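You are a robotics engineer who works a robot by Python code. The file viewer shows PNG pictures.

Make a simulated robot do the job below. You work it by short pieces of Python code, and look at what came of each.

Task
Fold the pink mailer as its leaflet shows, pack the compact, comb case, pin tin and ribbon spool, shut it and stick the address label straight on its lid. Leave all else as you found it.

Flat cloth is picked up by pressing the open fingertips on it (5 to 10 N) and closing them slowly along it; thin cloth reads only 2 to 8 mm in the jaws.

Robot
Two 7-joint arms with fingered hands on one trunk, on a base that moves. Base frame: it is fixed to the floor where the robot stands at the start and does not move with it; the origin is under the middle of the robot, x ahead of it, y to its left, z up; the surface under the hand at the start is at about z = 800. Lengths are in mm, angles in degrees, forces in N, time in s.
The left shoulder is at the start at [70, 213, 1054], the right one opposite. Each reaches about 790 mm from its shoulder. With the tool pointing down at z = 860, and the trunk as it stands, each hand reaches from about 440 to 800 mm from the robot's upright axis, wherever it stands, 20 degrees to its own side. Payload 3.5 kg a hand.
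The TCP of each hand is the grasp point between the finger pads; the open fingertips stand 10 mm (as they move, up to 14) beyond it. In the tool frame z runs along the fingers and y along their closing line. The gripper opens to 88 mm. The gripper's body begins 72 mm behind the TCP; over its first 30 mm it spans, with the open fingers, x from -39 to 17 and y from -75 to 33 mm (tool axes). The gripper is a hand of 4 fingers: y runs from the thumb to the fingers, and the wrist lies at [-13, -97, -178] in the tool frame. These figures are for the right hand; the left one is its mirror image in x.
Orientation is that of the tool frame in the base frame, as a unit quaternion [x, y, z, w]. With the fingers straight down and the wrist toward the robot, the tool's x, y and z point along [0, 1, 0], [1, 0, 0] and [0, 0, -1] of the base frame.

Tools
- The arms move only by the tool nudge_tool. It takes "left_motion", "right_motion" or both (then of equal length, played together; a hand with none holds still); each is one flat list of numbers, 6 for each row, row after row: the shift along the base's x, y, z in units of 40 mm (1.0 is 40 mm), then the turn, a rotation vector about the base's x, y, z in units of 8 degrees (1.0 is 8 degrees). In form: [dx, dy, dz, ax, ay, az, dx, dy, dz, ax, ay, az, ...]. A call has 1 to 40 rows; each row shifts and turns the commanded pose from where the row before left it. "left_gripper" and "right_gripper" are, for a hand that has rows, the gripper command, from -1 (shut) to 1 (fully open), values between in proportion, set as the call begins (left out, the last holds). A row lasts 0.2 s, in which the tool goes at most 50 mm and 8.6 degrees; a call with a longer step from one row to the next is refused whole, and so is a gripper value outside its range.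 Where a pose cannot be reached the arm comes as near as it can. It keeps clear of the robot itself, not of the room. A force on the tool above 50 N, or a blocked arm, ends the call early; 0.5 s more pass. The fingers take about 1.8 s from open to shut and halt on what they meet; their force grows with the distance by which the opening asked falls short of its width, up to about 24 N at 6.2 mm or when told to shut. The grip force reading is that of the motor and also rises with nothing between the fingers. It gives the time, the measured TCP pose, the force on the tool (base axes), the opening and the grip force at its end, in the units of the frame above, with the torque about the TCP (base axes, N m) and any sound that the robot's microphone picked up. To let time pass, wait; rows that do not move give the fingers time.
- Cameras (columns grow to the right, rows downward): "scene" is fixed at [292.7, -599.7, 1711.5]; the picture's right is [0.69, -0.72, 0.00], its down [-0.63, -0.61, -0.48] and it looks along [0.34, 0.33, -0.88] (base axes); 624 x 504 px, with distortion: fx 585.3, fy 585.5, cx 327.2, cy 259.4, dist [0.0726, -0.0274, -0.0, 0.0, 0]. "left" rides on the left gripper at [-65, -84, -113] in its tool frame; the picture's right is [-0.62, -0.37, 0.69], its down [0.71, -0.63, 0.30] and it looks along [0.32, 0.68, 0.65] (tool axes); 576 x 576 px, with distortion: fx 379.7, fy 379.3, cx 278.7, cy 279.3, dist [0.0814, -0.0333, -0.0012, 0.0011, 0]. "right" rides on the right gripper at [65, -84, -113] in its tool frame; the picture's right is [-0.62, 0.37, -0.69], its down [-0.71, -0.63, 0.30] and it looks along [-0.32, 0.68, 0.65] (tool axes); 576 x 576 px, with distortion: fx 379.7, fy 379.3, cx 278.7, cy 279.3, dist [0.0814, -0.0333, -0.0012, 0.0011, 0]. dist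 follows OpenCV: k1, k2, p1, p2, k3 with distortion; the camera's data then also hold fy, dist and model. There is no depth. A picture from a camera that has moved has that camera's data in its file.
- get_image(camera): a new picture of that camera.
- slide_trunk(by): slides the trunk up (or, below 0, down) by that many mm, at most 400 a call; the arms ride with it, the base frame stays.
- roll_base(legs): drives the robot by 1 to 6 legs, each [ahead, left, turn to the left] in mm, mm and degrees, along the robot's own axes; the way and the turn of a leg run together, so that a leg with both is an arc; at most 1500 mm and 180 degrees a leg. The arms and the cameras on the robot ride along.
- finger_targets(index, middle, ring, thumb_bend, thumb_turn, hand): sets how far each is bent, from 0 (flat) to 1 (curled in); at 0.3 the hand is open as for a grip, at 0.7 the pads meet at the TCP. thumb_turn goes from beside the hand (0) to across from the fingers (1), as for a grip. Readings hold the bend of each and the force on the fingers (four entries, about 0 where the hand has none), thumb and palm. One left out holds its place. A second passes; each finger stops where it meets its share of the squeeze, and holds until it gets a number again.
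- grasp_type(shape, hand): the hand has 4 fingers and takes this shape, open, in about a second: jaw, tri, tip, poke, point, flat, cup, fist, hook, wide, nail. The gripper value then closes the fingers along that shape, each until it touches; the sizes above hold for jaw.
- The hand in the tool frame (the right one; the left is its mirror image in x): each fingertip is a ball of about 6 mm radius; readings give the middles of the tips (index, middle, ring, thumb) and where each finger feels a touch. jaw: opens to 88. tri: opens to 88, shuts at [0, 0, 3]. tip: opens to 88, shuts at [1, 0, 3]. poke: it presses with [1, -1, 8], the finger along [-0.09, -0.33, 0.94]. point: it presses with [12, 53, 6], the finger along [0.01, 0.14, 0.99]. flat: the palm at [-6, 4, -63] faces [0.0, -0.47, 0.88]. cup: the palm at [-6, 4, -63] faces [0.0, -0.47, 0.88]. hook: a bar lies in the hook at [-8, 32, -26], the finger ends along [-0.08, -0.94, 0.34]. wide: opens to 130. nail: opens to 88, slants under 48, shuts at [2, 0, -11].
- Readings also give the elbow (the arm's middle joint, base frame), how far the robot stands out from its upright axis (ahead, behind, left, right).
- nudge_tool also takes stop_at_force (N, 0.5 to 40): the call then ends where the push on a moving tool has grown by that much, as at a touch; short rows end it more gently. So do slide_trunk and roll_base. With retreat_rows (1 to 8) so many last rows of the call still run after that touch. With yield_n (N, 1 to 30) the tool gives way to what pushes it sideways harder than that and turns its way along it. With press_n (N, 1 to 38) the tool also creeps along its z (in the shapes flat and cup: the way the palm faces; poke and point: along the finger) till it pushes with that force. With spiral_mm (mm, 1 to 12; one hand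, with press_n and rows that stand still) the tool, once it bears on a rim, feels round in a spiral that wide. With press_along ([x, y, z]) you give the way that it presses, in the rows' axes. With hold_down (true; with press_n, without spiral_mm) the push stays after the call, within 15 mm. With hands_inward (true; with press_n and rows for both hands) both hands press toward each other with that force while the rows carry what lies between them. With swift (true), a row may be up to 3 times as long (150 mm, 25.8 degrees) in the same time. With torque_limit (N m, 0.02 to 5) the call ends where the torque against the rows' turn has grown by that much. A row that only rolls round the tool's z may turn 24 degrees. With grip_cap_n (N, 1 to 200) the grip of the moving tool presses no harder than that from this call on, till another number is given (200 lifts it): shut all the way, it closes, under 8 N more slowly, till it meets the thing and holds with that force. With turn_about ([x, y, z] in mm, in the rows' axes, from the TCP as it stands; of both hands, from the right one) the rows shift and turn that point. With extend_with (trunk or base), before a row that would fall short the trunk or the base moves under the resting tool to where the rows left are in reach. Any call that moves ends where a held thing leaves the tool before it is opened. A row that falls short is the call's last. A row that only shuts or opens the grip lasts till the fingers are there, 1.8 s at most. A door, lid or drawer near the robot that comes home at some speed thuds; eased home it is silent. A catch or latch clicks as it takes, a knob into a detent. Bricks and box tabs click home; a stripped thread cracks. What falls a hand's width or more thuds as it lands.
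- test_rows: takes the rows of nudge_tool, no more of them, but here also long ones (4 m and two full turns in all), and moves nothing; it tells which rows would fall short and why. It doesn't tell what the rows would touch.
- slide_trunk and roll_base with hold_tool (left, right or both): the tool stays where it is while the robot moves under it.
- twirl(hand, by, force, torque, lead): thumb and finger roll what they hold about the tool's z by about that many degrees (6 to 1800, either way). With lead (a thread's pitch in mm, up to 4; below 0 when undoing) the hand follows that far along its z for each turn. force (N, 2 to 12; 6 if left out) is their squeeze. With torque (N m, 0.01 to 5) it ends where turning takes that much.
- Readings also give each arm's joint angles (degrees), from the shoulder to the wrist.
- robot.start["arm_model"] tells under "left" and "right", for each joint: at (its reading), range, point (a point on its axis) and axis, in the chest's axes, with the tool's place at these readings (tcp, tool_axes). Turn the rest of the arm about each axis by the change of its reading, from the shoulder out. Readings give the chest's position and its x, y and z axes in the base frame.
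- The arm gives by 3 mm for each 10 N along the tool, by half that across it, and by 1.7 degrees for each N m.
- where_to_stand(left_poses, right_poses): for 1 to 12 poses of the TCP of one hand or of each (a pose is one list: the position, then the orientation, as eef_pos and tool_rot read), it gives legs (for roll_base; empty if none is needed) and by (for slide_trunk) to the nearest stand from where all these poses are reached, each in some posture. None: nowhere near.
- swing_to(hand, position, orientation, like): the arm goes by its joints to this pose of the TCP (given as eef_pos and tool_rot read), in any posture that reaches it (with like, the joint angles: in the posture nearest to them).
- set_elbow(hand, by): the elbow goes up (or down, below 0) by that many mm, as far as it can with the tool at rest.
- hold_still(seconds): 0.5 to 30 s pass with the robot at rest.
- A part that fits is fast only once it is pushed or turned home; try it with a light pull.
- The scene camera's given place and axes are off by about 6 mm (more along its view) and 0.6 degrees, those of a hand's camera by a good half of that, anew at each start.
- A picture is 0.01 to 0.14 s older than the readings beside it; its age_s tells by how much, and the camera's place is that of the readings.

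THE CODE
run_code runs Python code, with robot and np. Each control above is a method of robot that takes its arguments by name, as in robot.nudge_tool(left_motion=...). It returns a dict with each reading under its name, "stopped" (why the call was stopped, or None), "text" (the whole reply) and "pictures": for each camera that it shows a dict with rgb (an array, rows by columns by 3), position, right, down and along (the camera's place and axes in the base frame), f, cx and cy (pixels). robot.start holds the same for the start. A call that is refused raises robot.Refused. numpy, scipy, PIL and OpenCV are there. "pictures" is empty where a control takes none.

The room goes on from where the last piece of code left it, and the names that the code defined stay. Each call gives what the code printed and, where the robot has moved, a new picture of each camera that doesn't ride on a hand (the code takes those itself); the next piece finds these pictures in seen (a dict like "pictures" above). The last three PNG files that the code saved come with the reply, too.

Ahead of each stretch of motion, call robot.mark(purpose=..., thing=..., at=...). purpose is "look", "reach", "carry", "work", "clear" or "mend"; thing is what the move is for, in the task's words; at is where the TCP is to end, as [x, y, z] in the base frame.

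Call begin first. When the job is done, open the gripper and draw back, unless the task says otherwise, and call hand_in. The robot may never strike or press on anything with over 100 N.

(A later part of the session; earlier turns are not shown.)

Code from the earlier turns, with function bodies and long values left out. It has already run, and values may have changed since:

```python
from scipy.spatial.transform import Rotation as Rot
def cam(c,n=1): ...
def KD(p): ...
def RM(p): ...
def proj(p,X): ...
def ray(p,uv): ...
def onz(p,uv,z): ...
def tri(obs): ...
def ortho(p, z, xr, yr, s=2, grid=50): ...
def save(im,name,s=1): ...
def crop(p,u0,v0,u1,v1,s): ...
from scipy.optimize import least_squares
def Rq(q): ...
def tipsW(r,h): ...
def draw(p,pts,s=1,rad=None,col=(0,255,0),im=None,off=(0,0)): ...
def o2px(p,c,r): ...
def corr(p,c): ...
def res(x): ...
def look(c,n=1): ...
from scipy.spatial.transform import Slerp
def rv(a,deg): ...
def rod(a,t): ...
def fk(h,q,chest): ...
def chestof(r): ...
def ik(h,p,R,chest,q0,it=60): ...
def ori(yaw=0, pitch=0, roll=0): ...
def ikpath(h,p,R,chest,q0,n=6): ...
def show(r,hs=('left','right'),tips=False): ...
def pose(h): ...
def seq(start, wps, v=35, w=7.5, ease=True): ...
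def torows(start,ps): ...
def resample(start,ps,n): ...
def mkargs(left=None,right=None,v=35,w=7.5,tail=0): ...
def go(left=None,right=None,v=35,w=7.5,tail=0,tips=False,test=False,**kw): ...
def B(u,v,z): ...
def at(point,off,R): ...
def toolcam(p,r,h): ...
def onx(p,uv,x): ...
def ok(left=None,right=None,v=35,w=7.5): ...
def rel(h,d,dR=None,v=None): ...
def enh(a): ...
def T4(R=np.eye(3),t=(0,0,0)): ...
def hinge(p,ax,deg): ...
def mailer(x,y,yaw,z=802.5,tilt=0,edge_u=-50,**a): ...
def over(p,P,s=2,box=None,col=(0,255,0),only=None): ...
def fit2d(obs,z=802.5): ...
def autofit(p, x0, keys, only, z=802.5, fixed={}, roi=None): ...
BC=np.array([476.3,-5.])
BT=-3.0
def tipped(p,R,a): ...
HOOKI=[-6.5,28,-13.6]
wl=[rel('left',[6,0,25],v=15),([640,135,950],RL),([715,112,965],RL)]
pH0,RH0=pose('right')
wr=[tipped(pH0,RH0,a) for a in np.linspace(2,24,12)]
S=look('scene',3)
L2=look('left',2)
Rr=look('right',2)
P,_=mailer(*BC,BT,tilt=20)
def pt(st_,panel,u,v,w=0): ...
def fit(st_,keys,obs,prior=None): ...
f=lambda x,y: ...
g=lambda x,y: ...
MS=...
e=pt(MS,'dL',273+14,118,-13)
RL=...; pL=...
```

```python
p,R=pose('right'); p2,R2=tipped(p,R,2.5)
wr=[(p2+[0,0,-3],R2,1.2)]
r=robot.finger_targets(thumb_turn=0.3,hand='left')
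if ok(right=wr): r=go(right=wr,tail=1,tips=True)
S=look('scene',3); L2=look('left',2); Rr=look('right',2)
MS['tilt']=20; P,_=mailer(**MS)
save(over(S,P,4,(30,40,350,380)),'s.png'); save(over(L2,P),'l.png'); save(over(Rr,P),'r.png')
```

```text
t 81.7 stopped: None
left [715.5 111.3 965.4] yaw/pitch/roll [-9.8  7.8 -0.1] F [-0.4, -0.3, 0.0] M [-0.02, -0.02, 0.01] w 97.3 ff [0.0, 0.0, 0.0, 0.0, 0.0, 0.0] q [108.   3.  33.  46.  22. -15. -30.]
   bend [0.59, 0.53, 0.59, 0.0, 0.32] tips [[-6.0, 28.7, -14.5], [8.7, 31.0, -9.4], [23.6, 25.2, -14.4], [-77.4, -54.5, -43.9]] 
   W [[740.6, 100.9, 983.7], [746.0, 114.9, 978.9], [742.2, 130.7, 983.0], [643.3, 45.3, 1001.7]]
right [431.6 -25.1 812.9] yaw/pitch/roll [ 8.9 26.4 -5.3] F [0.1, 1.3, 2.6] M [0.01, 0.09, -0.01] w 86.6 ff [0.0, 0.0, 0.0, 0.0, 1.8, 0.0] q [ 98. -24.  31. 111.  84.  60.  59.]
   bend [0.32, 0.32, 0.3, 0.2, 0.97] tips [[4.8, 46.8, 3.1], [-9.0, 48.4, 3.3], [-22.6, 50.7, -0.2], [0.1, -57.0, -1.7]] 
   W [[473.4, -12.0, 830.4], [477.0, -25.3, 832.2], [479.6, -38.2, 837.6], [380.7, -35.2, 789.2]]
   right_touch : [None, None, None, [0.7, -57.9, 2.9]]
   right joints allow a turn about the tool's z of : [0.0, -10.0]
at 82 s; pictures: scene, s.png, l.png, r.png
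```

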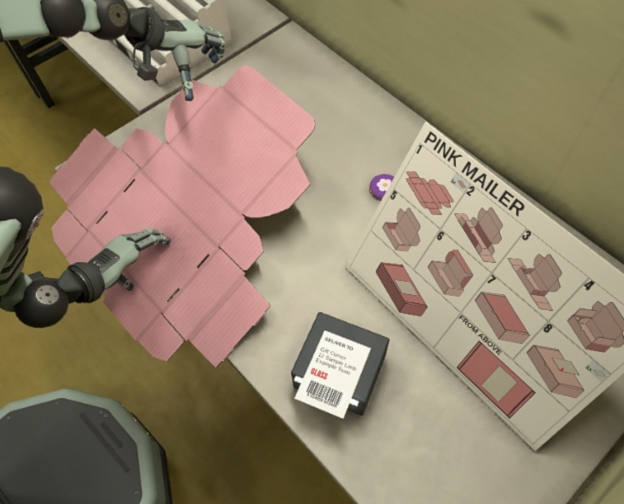

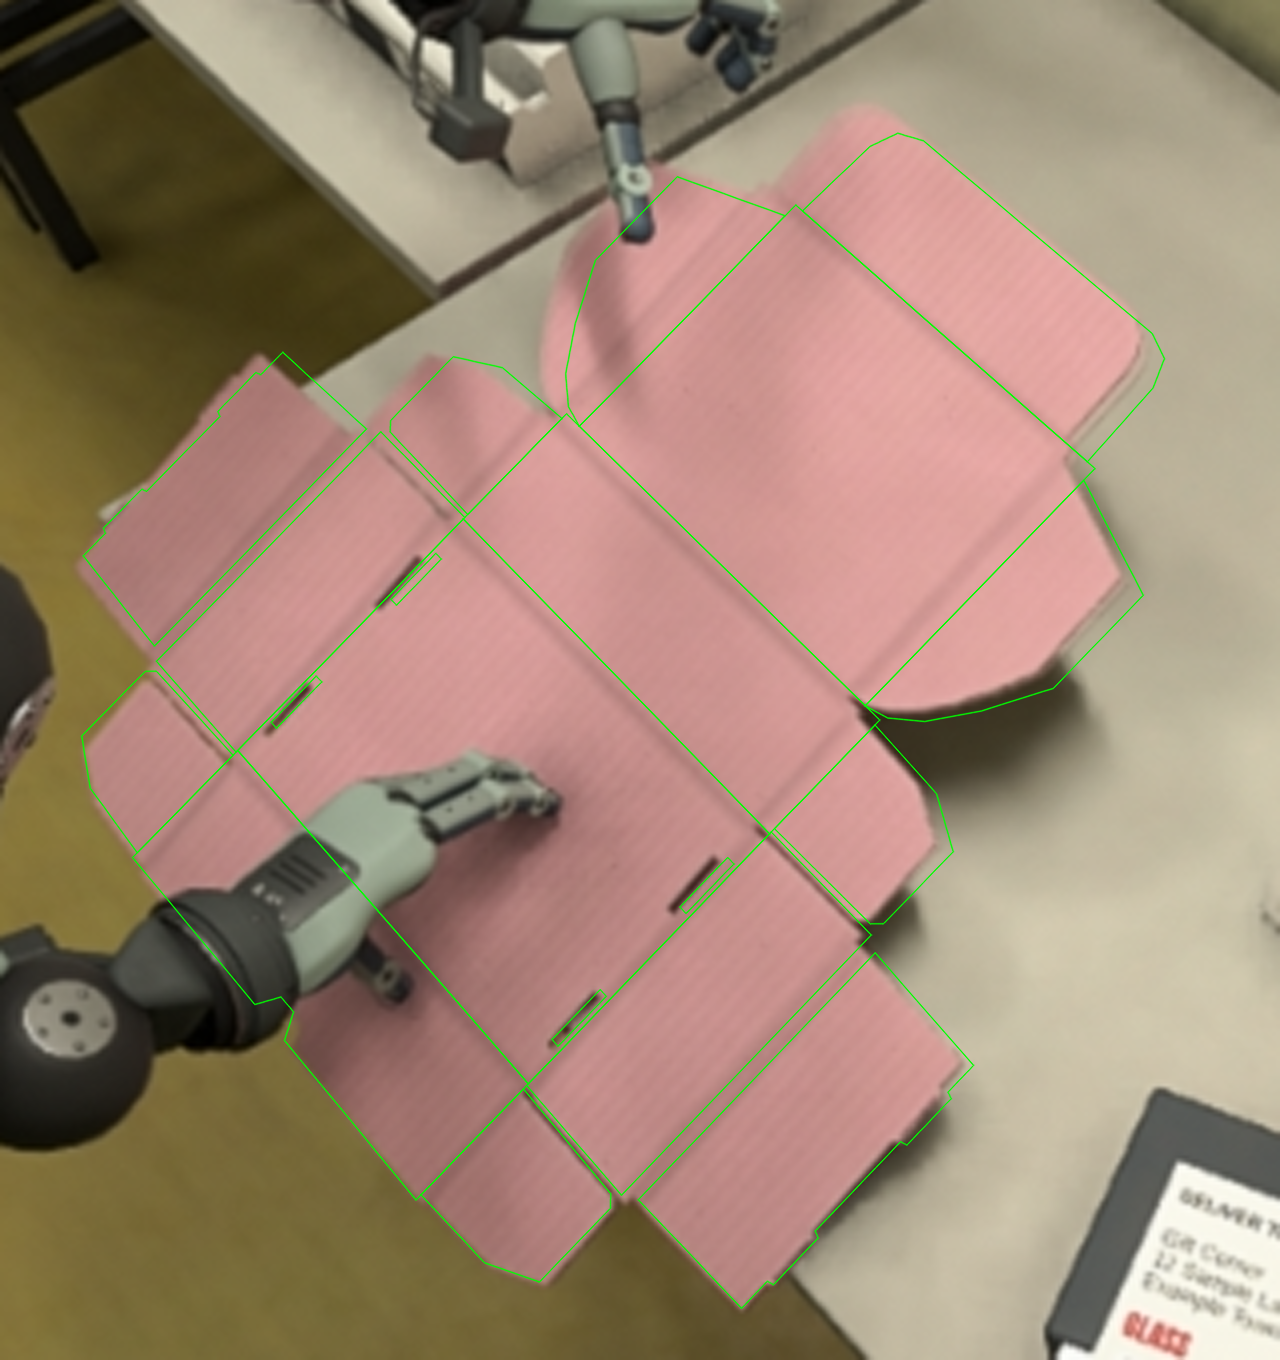

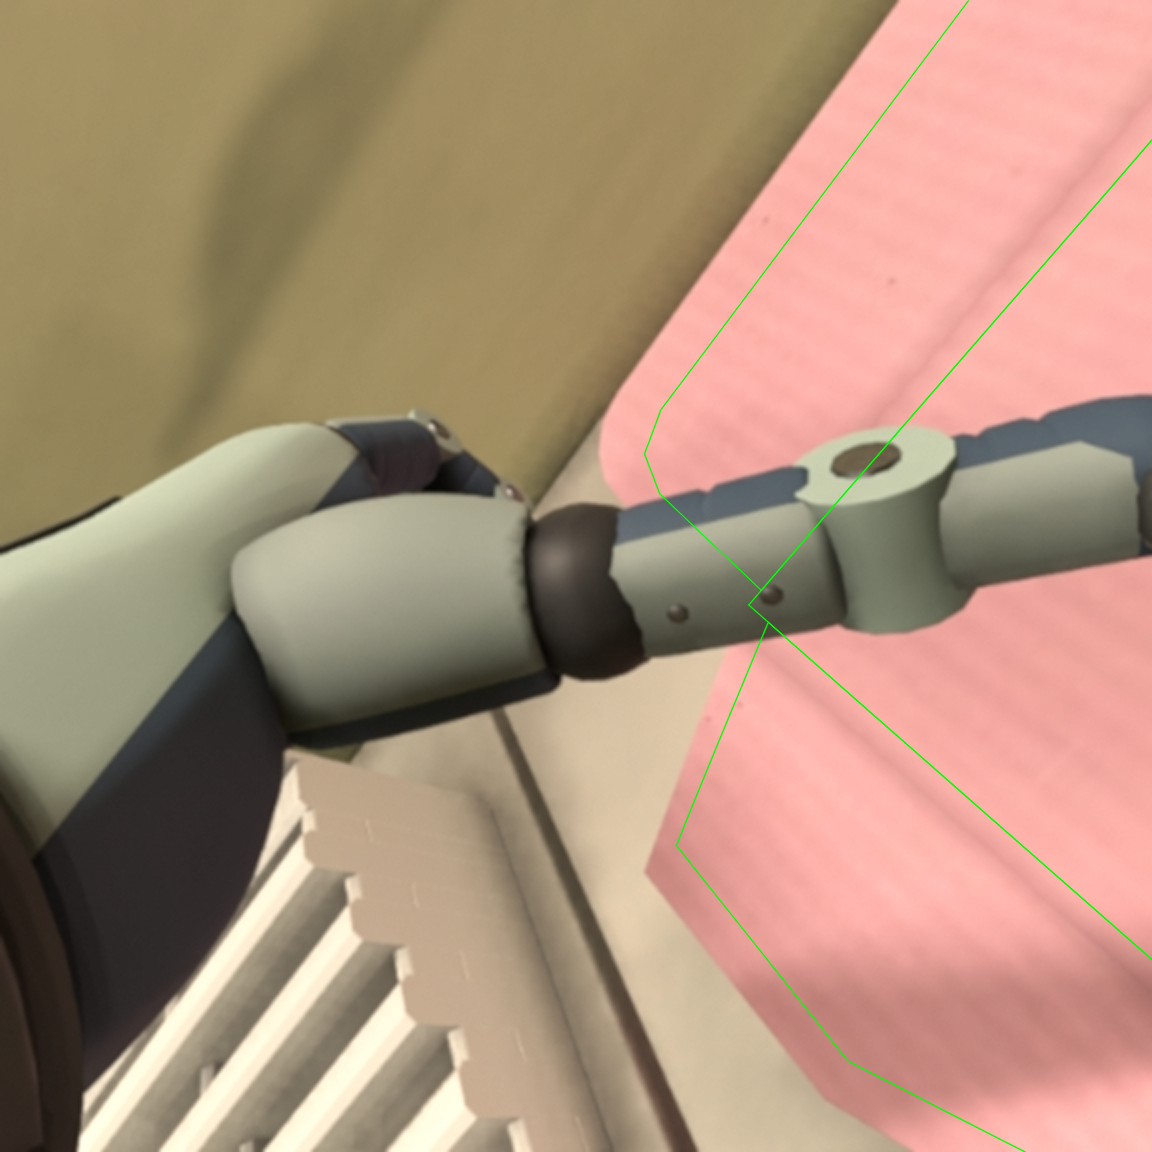

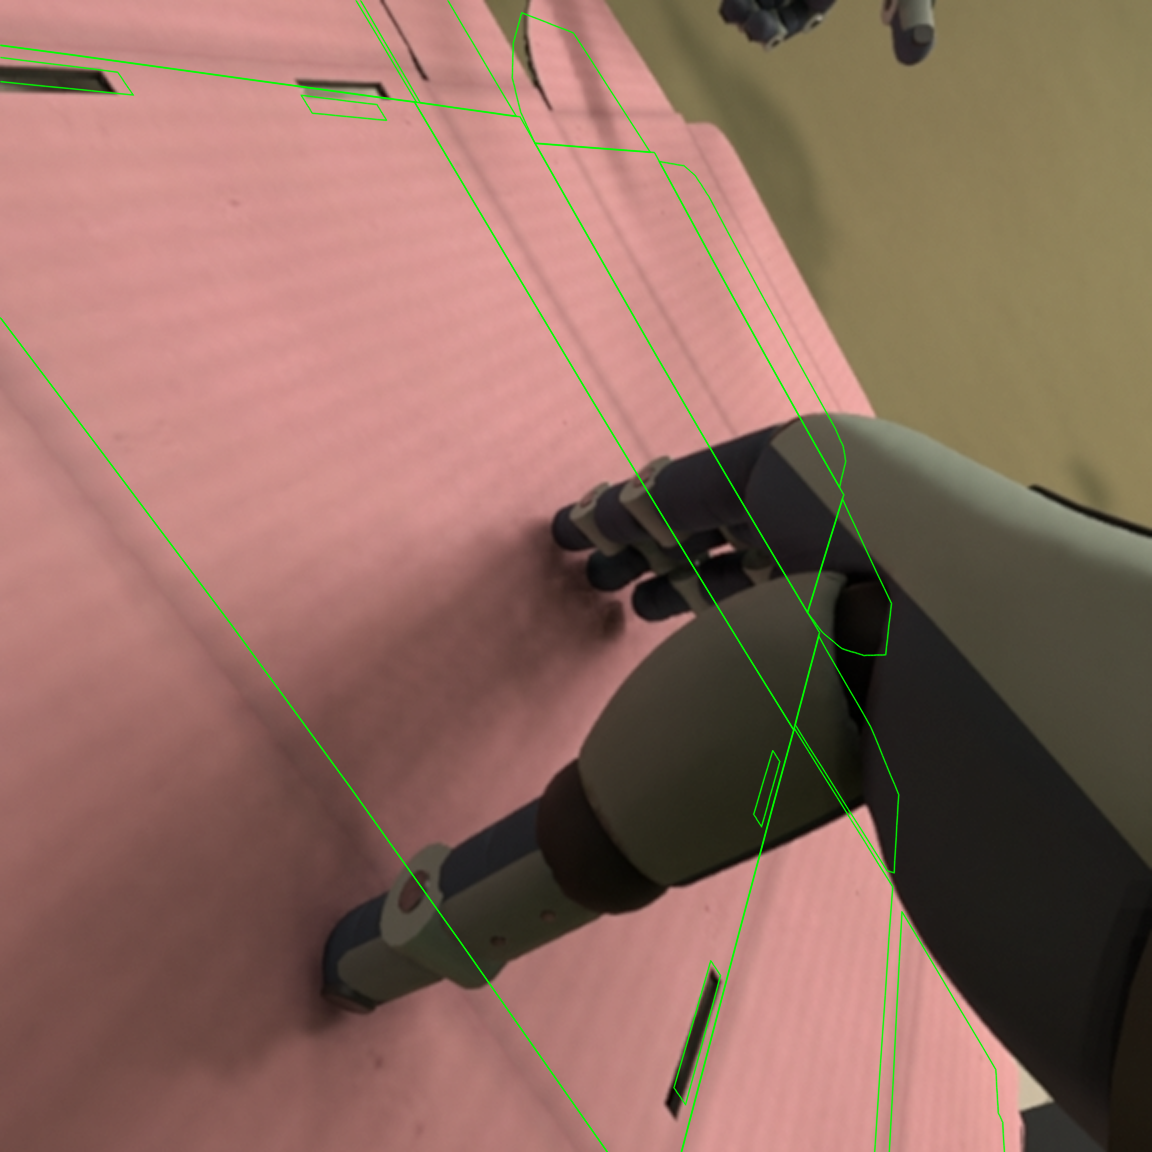

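```python
S=look('scene',2); L2=look('left',1); Rr=look('right',1)
MS.update(tilt=24.5,x=474,b=-0.6); P,_=mailer(**MS)
save(over(S,P,4,(30,40,350,380)),'s.png'); save(over(L2,P),'l.png')
```

```text
at 82 s; pictures: s.png, l.png
```

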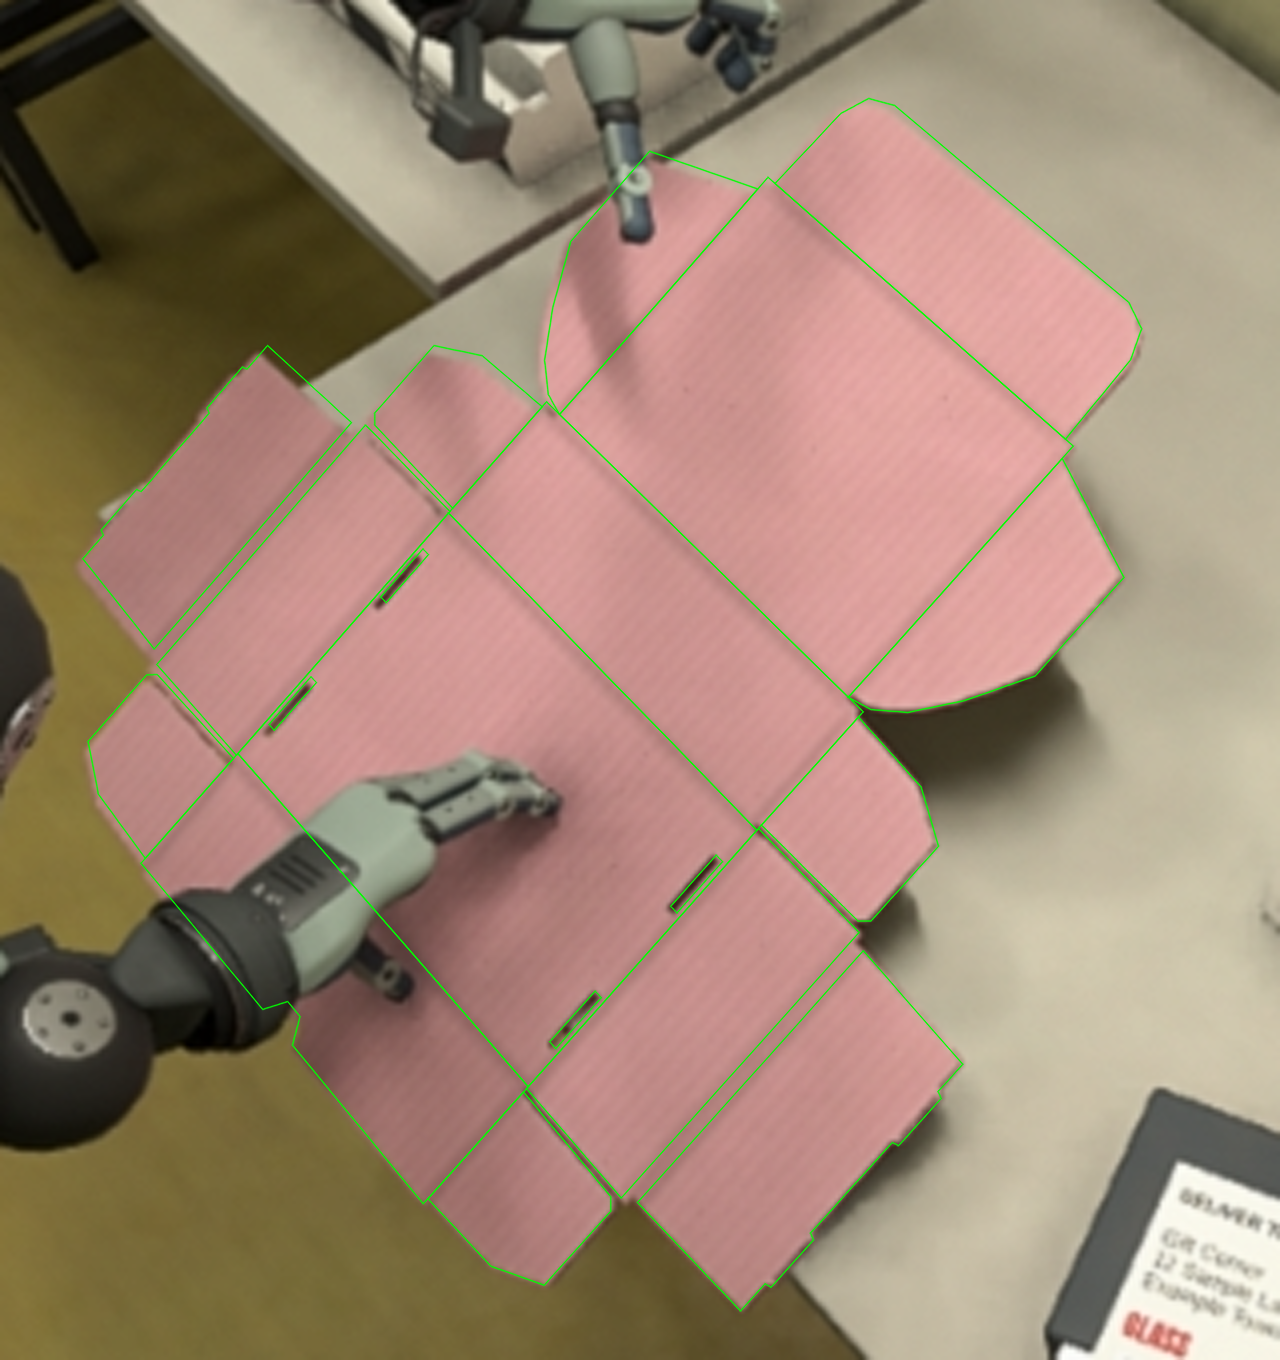

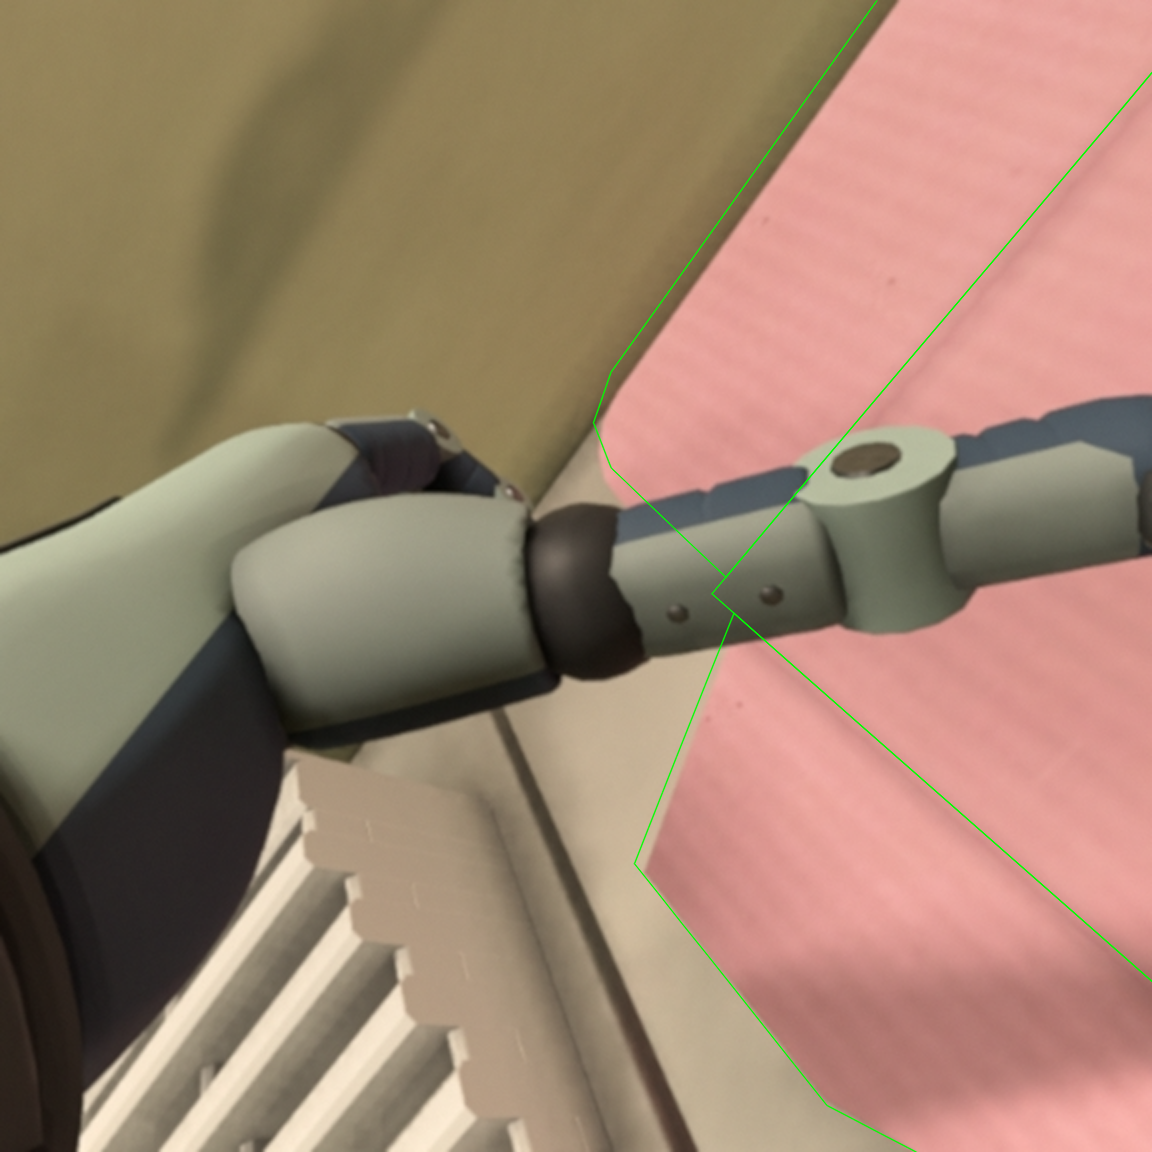

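```python
MS=fit(MS,['x','y','yaw','tilt'],[('dL',(258,163),S,f(652,160)),('dR',(258,-163),S,f(1120,575)),('lid',(285,-104),S,f(1071,451)),('floor',(39,109.5),S,f(398,582)),('floor',(39,-109.5),S,f(693,886)),('floor',(-39,109.5),S,f(288,709)),('floor',(-39,-109.5),S,f(575,1020)),('dL',(258,163),L2,g(644,873)),('dL',(203,163),L2,g(828,1101))])
RL=ori(-10,6); HOOKI=[-6,28.5,-14.3]
w0=at(pt(MS,'dL',273+15,119,10),HOOKI,RL); w1=at(pt(MS,'dL',273+14,119,-12),HOOKI,RL); w2=at(pt(MS,'dL',273-6,119,-11.5),HOOKI,RL)
wl=[(w0,RL,20),(w1,RL,10),(w2,RL,7)]; print(w0,w1,w2)
robot.mark(purpose='reach',thing='pink mailer lid',at=list(w2))
if ok(wl): r=go(left=wl,tips=True)
S=look('scene',1); L2=look('left',1); Rr=look('right',1)
P,_=mailer(**MS)
save(over(S,P,8,(150,50,280,160)),'s.png'); save(over(L2,P),'l.png'); save(over(Rr,P,5,(220,0,480,160)),'r.png')
```

```text
{'x': 472.2, 'y': -5.2, 'yaw': -3.0, 'tilt': 23.5, 'b': -0.6, 'lid': -0.2} res [1.9 2.5 0.8 1.8 0.7 1.6 0.7 0.3 2.4]
[708.67 110.81 926.52] [716.23 110.41 905.84] [697.61 111.39 898.58]
t 84.2 stopped: None
left [697.  110.7 898.1] yaw/pitch/roll [-9.7  5.9  0.3] F [-0.3, -0.4, 0.1] M [0.02, 0.01, 0.0] w 97.3 ff [0.0, 0.0, 0.0, 0.0, 0.0, 0.0] q [104.   4.  32.  50.  20.  -9. -29.]
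   bend [0.59, 0.53, 0.59, 0.0, 0.32] tips [[-6.0, 28.7, -14.5], [8.7, 31.0, -9.4], [23.6, 25.2, -14.4], [-77.4, -54.5, -43.9]] 
   W [[722.6, 100.2, 915.5], [727.9, 114.2, 910.7], [724.2, 129.9, 915.1], [626.1, 44.1, 935.8]]
right [431.7 -25.1 812.9] yaw/pitch/roll [ 8.8 26.4 -5.3] F [-1.6, -0.2, 3.5] M [-0.05, 0.16, -0.01] w 81.8 ff [0.1, 0.3, 0.0, 0.0, 2.8, 0.0] q [ 98. -24.  31. 111.  84.  60.  59.]
   bend [0.3, 0.3, 0.3, 0.36, 0.97] tips [[4.6, 49.0, 1.9], [-8.7, 50.3, 3.2], [-22.6, 50.7, -0.2], [-0.4, -48.4, 0.7]] 
   W [[474.9, -11.9, 832.5], [478.7, -24.7, 833.1], [479.6, -38.3, 837.6], [389.6, -34.1, 790.9]]
   right_touch : [None, None, None, [0.5, -49.8, 6.6]]
   left joints allow a turn about the tool's z of : [40.0, -40.0]
at 84 s; pictures: scene, s.png, l.png, r.png
```

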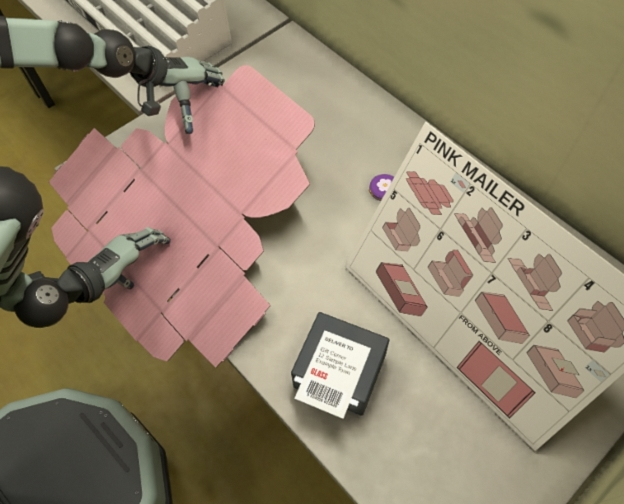

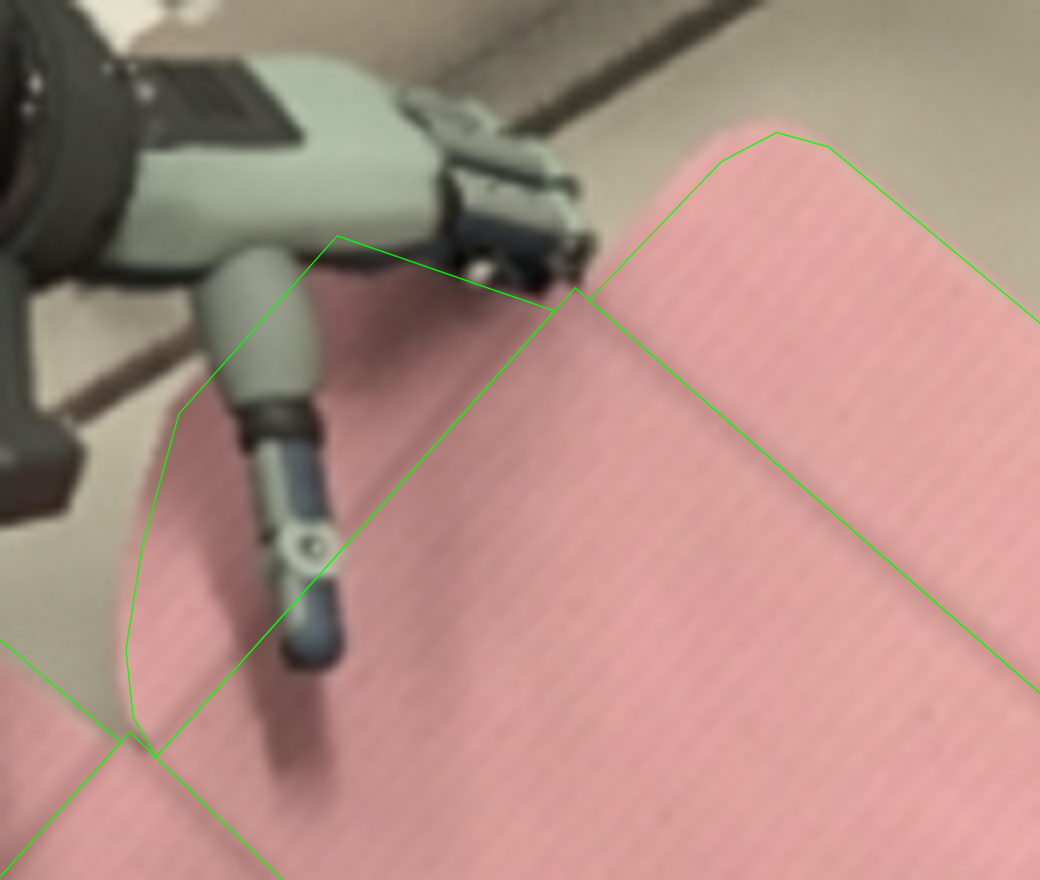

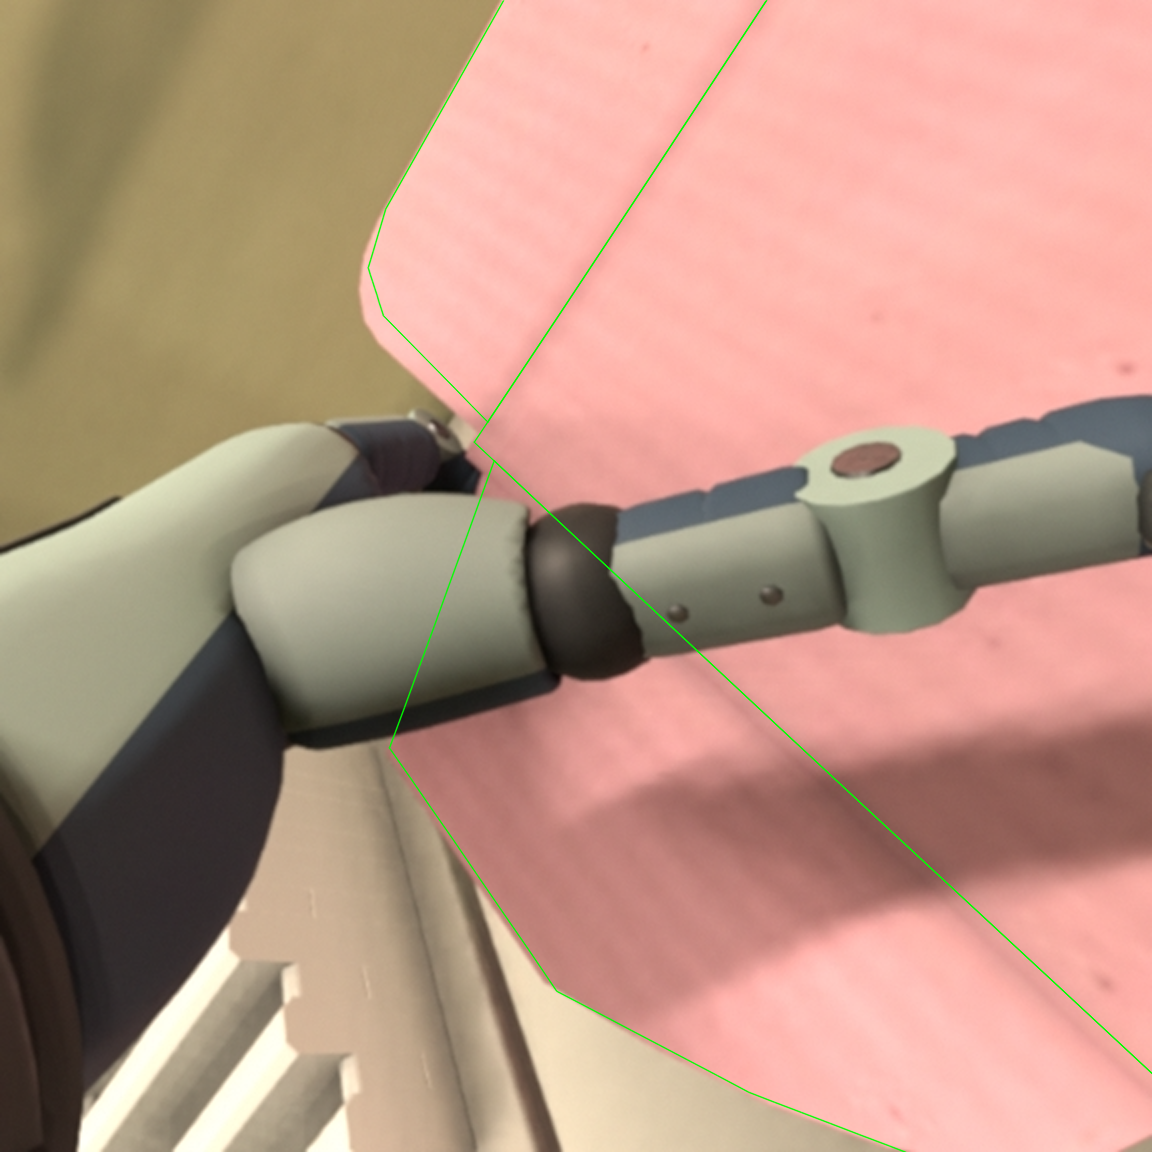

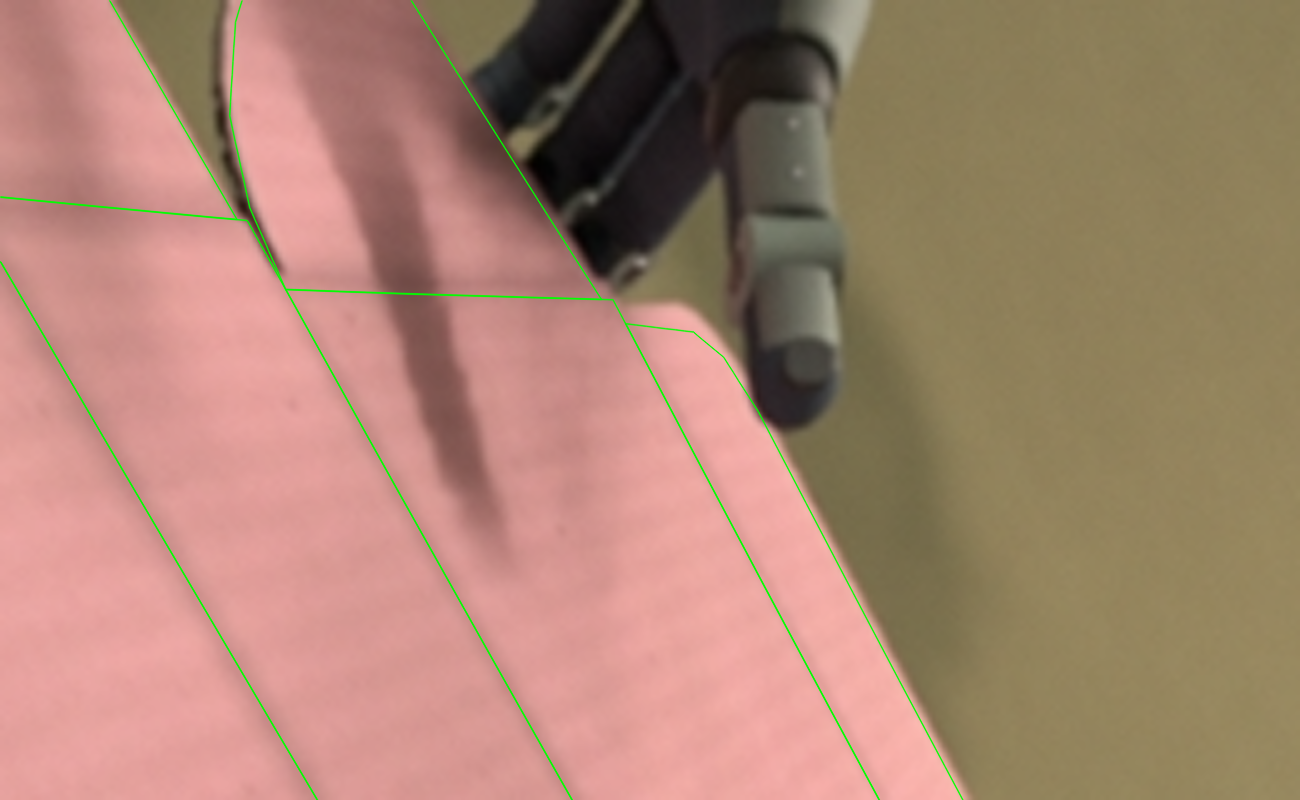

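```python
robot.mark(purpose='work',thing='pink mailer back wall',at=[660,112,935])
pR,RR=pose('right'); RHe=ori(9.7,-2); pHe=np.array([437.5,-26.8,813.6])
n=12; wl=[]; wr=[]
sl=Slerp([0,1],Rot.from_matrix([RR,RHe]))
for i in range(1,n+1):
    t=i/n; s=dict(MS); s['tilt']=23.5*(1-t); s['b']=40*t
    wl.append((at(pt(s,'dL',267-3*t,119,-9),HOOKI,RL),RL))
    pe,_=tipped(pHe,RHe,28.4*(1-t)); p0,_=tipped(pHe,RHe,28.4)
    wr.append((pe+(pR-p0)*(1-t),sl(t).as_matrix()))
print(wl[-1][0])
if ok(wl,wr):
    r=go(left=wl,right=wr,tail=2,tips=True)
    r=robot.nudge_tool(right_motion=[0]*6*3,press_n=10,press_along=[0,0,-1],hold_down=True); show(r,tips=True)
MS.update(tilt=0,b=40)
S=look('scene',1); L2=look('left',1); Rr=look('right',1)
P,_=mailer(**MS)
save(over(S,P,4,(30,40,350,380)),'s.png'); save(over(L2,P),'l.png'); save(over(Rr,P),'r.png')
```

```text
[678.3  112.4  900.19]
t 87.2 stopped: None
left [677.7 114.2 899. ] yaw/pitch/roll [-10.1   6.1  -0.2] F [1.2, 0.4, -1.5] M [-0.01, 0.05, 0.03] w 98.2 ff [1.9, 0.0, 0.0, 0.1, 0.0, 0.0] q [108.   7.  32.  61.  20.  -4. -28.]
   bend [0.58, 0.53, 0.59, 0.0, 0.32] tips [[-6.1, 29.5, -14.3], [8.7, 31.0, -9.4], [23.6, 25.2, -14.4], [-77.4, -54.5, -43.9]] 
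   W [[704.0, 103.4, 916.4], [708.6, 117.6, 911.6], [705.0, 133.4, 915.9], [606.2, 48.4, 937.1]]
right [435.7 -26.6 818. ] yaw/pitch/roll [ 9.8 -1.2 -0.3] F [-0.3, -0.2, 6.0] M [0.0, -0.3, -0.01] w 88.5 ff [0.0, 5.8, 0.0, 0.0, 0.0, 0.0] q [113.  -2.  39. 111.  38.  30.   5.]
   bend [0.3, 0.3, 0.3, 0.34, 0.97] tips [[4.6, 49.0, 1.9], [-8.7, 50.3, 3.2], [-22.6, 50.7, -0.2], [0.4, -49.2, 1.0]] 
   W [[483.1, -13.7, 815.0], [486.7, -26.6, 813.8], [489.5, -40.2, 817.2], [387.1, -34.6, 818.1]]
   left_mean force : [1.57, 1.02, -0.7]
   left_touch : [[-6.7, 25.9, -16.9], None, None, None]
   right_mean force : [0.25, -0.6, 5.66]
   right_touch : [None, [-8.8, 53.7, 10.1], None, None]
   left joints allow a turn about the tool's z of : [50.0, -50.0]
   right joints allow a turn about the tool's z of : [70.0, -220.0]
t 88.2 stopped: None
left [677.5 114.2 898.5] yaw/pitch/roll [-10.2   6.   -0.1] F [0.4, 0.6, -0.4] M [0.01, 0.03, 0.03] w 97.9 ff [1.6, 0.1, 0.0, 0.0, 0.0, 0.1] q [108.   7.  32.  61.  20.  -4. -28.]
   bend [0.59, 0.53, 0.59, 0.0, 0.32] tips [[-6.1, 27.9, -14.1], [8.7, 31.0, -9.4], [23.6, 25.2, -14.4], [-77.4, -54.5, -43.9]] 
   W [[702.3, 103.6, 915.5], [708.4, 117.5, 911.1], [704.8, 133.3, 915.4], [606.0, 48.5, 936.6]]
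right [436.7 -26.2 814.5] yaw/pitch/roll [ 9.5 -1.2 -0.2] F [-0.5, 1.1, 6.6] M [0.06, -0.35, 0.01] w 89.5 ff [0.0, 6.7, 0.0, 0.1, 0.1, 0.1] q [113.  -2.  39. 110.  38.  30.   5.]
   bend [0.3, 0.3, 0.3, 0.34, 0.97] tips [[4.6, 49.0, 1.9], [-8.7, 50.3, 3.2], [-22.6, 50.7, -0.2], [0.4, -49.2, 1.0]] 
   W [[484.2, -13.6, 811.6], [487.7, -26.5, 810.3], [490.4, -40.1, 813.8], [388.1, -33.9, 814.5]]
   left_mean force : [1.28, 0.7, -1.84]
   left_touch : [[-7.4, 26.4, -17.6], None, None, None]
   right_mean force : [-0.41, -0.04, 6.76]
   right_still pressing with : 10
   right_touch : [None, [-8.9, 53.1, 8.8], None, None]
   right joints allow a turn about the tool's z of : [70.0, -220.0]
at 88 s; pictures: scene, s.png, l.png, r.png
```

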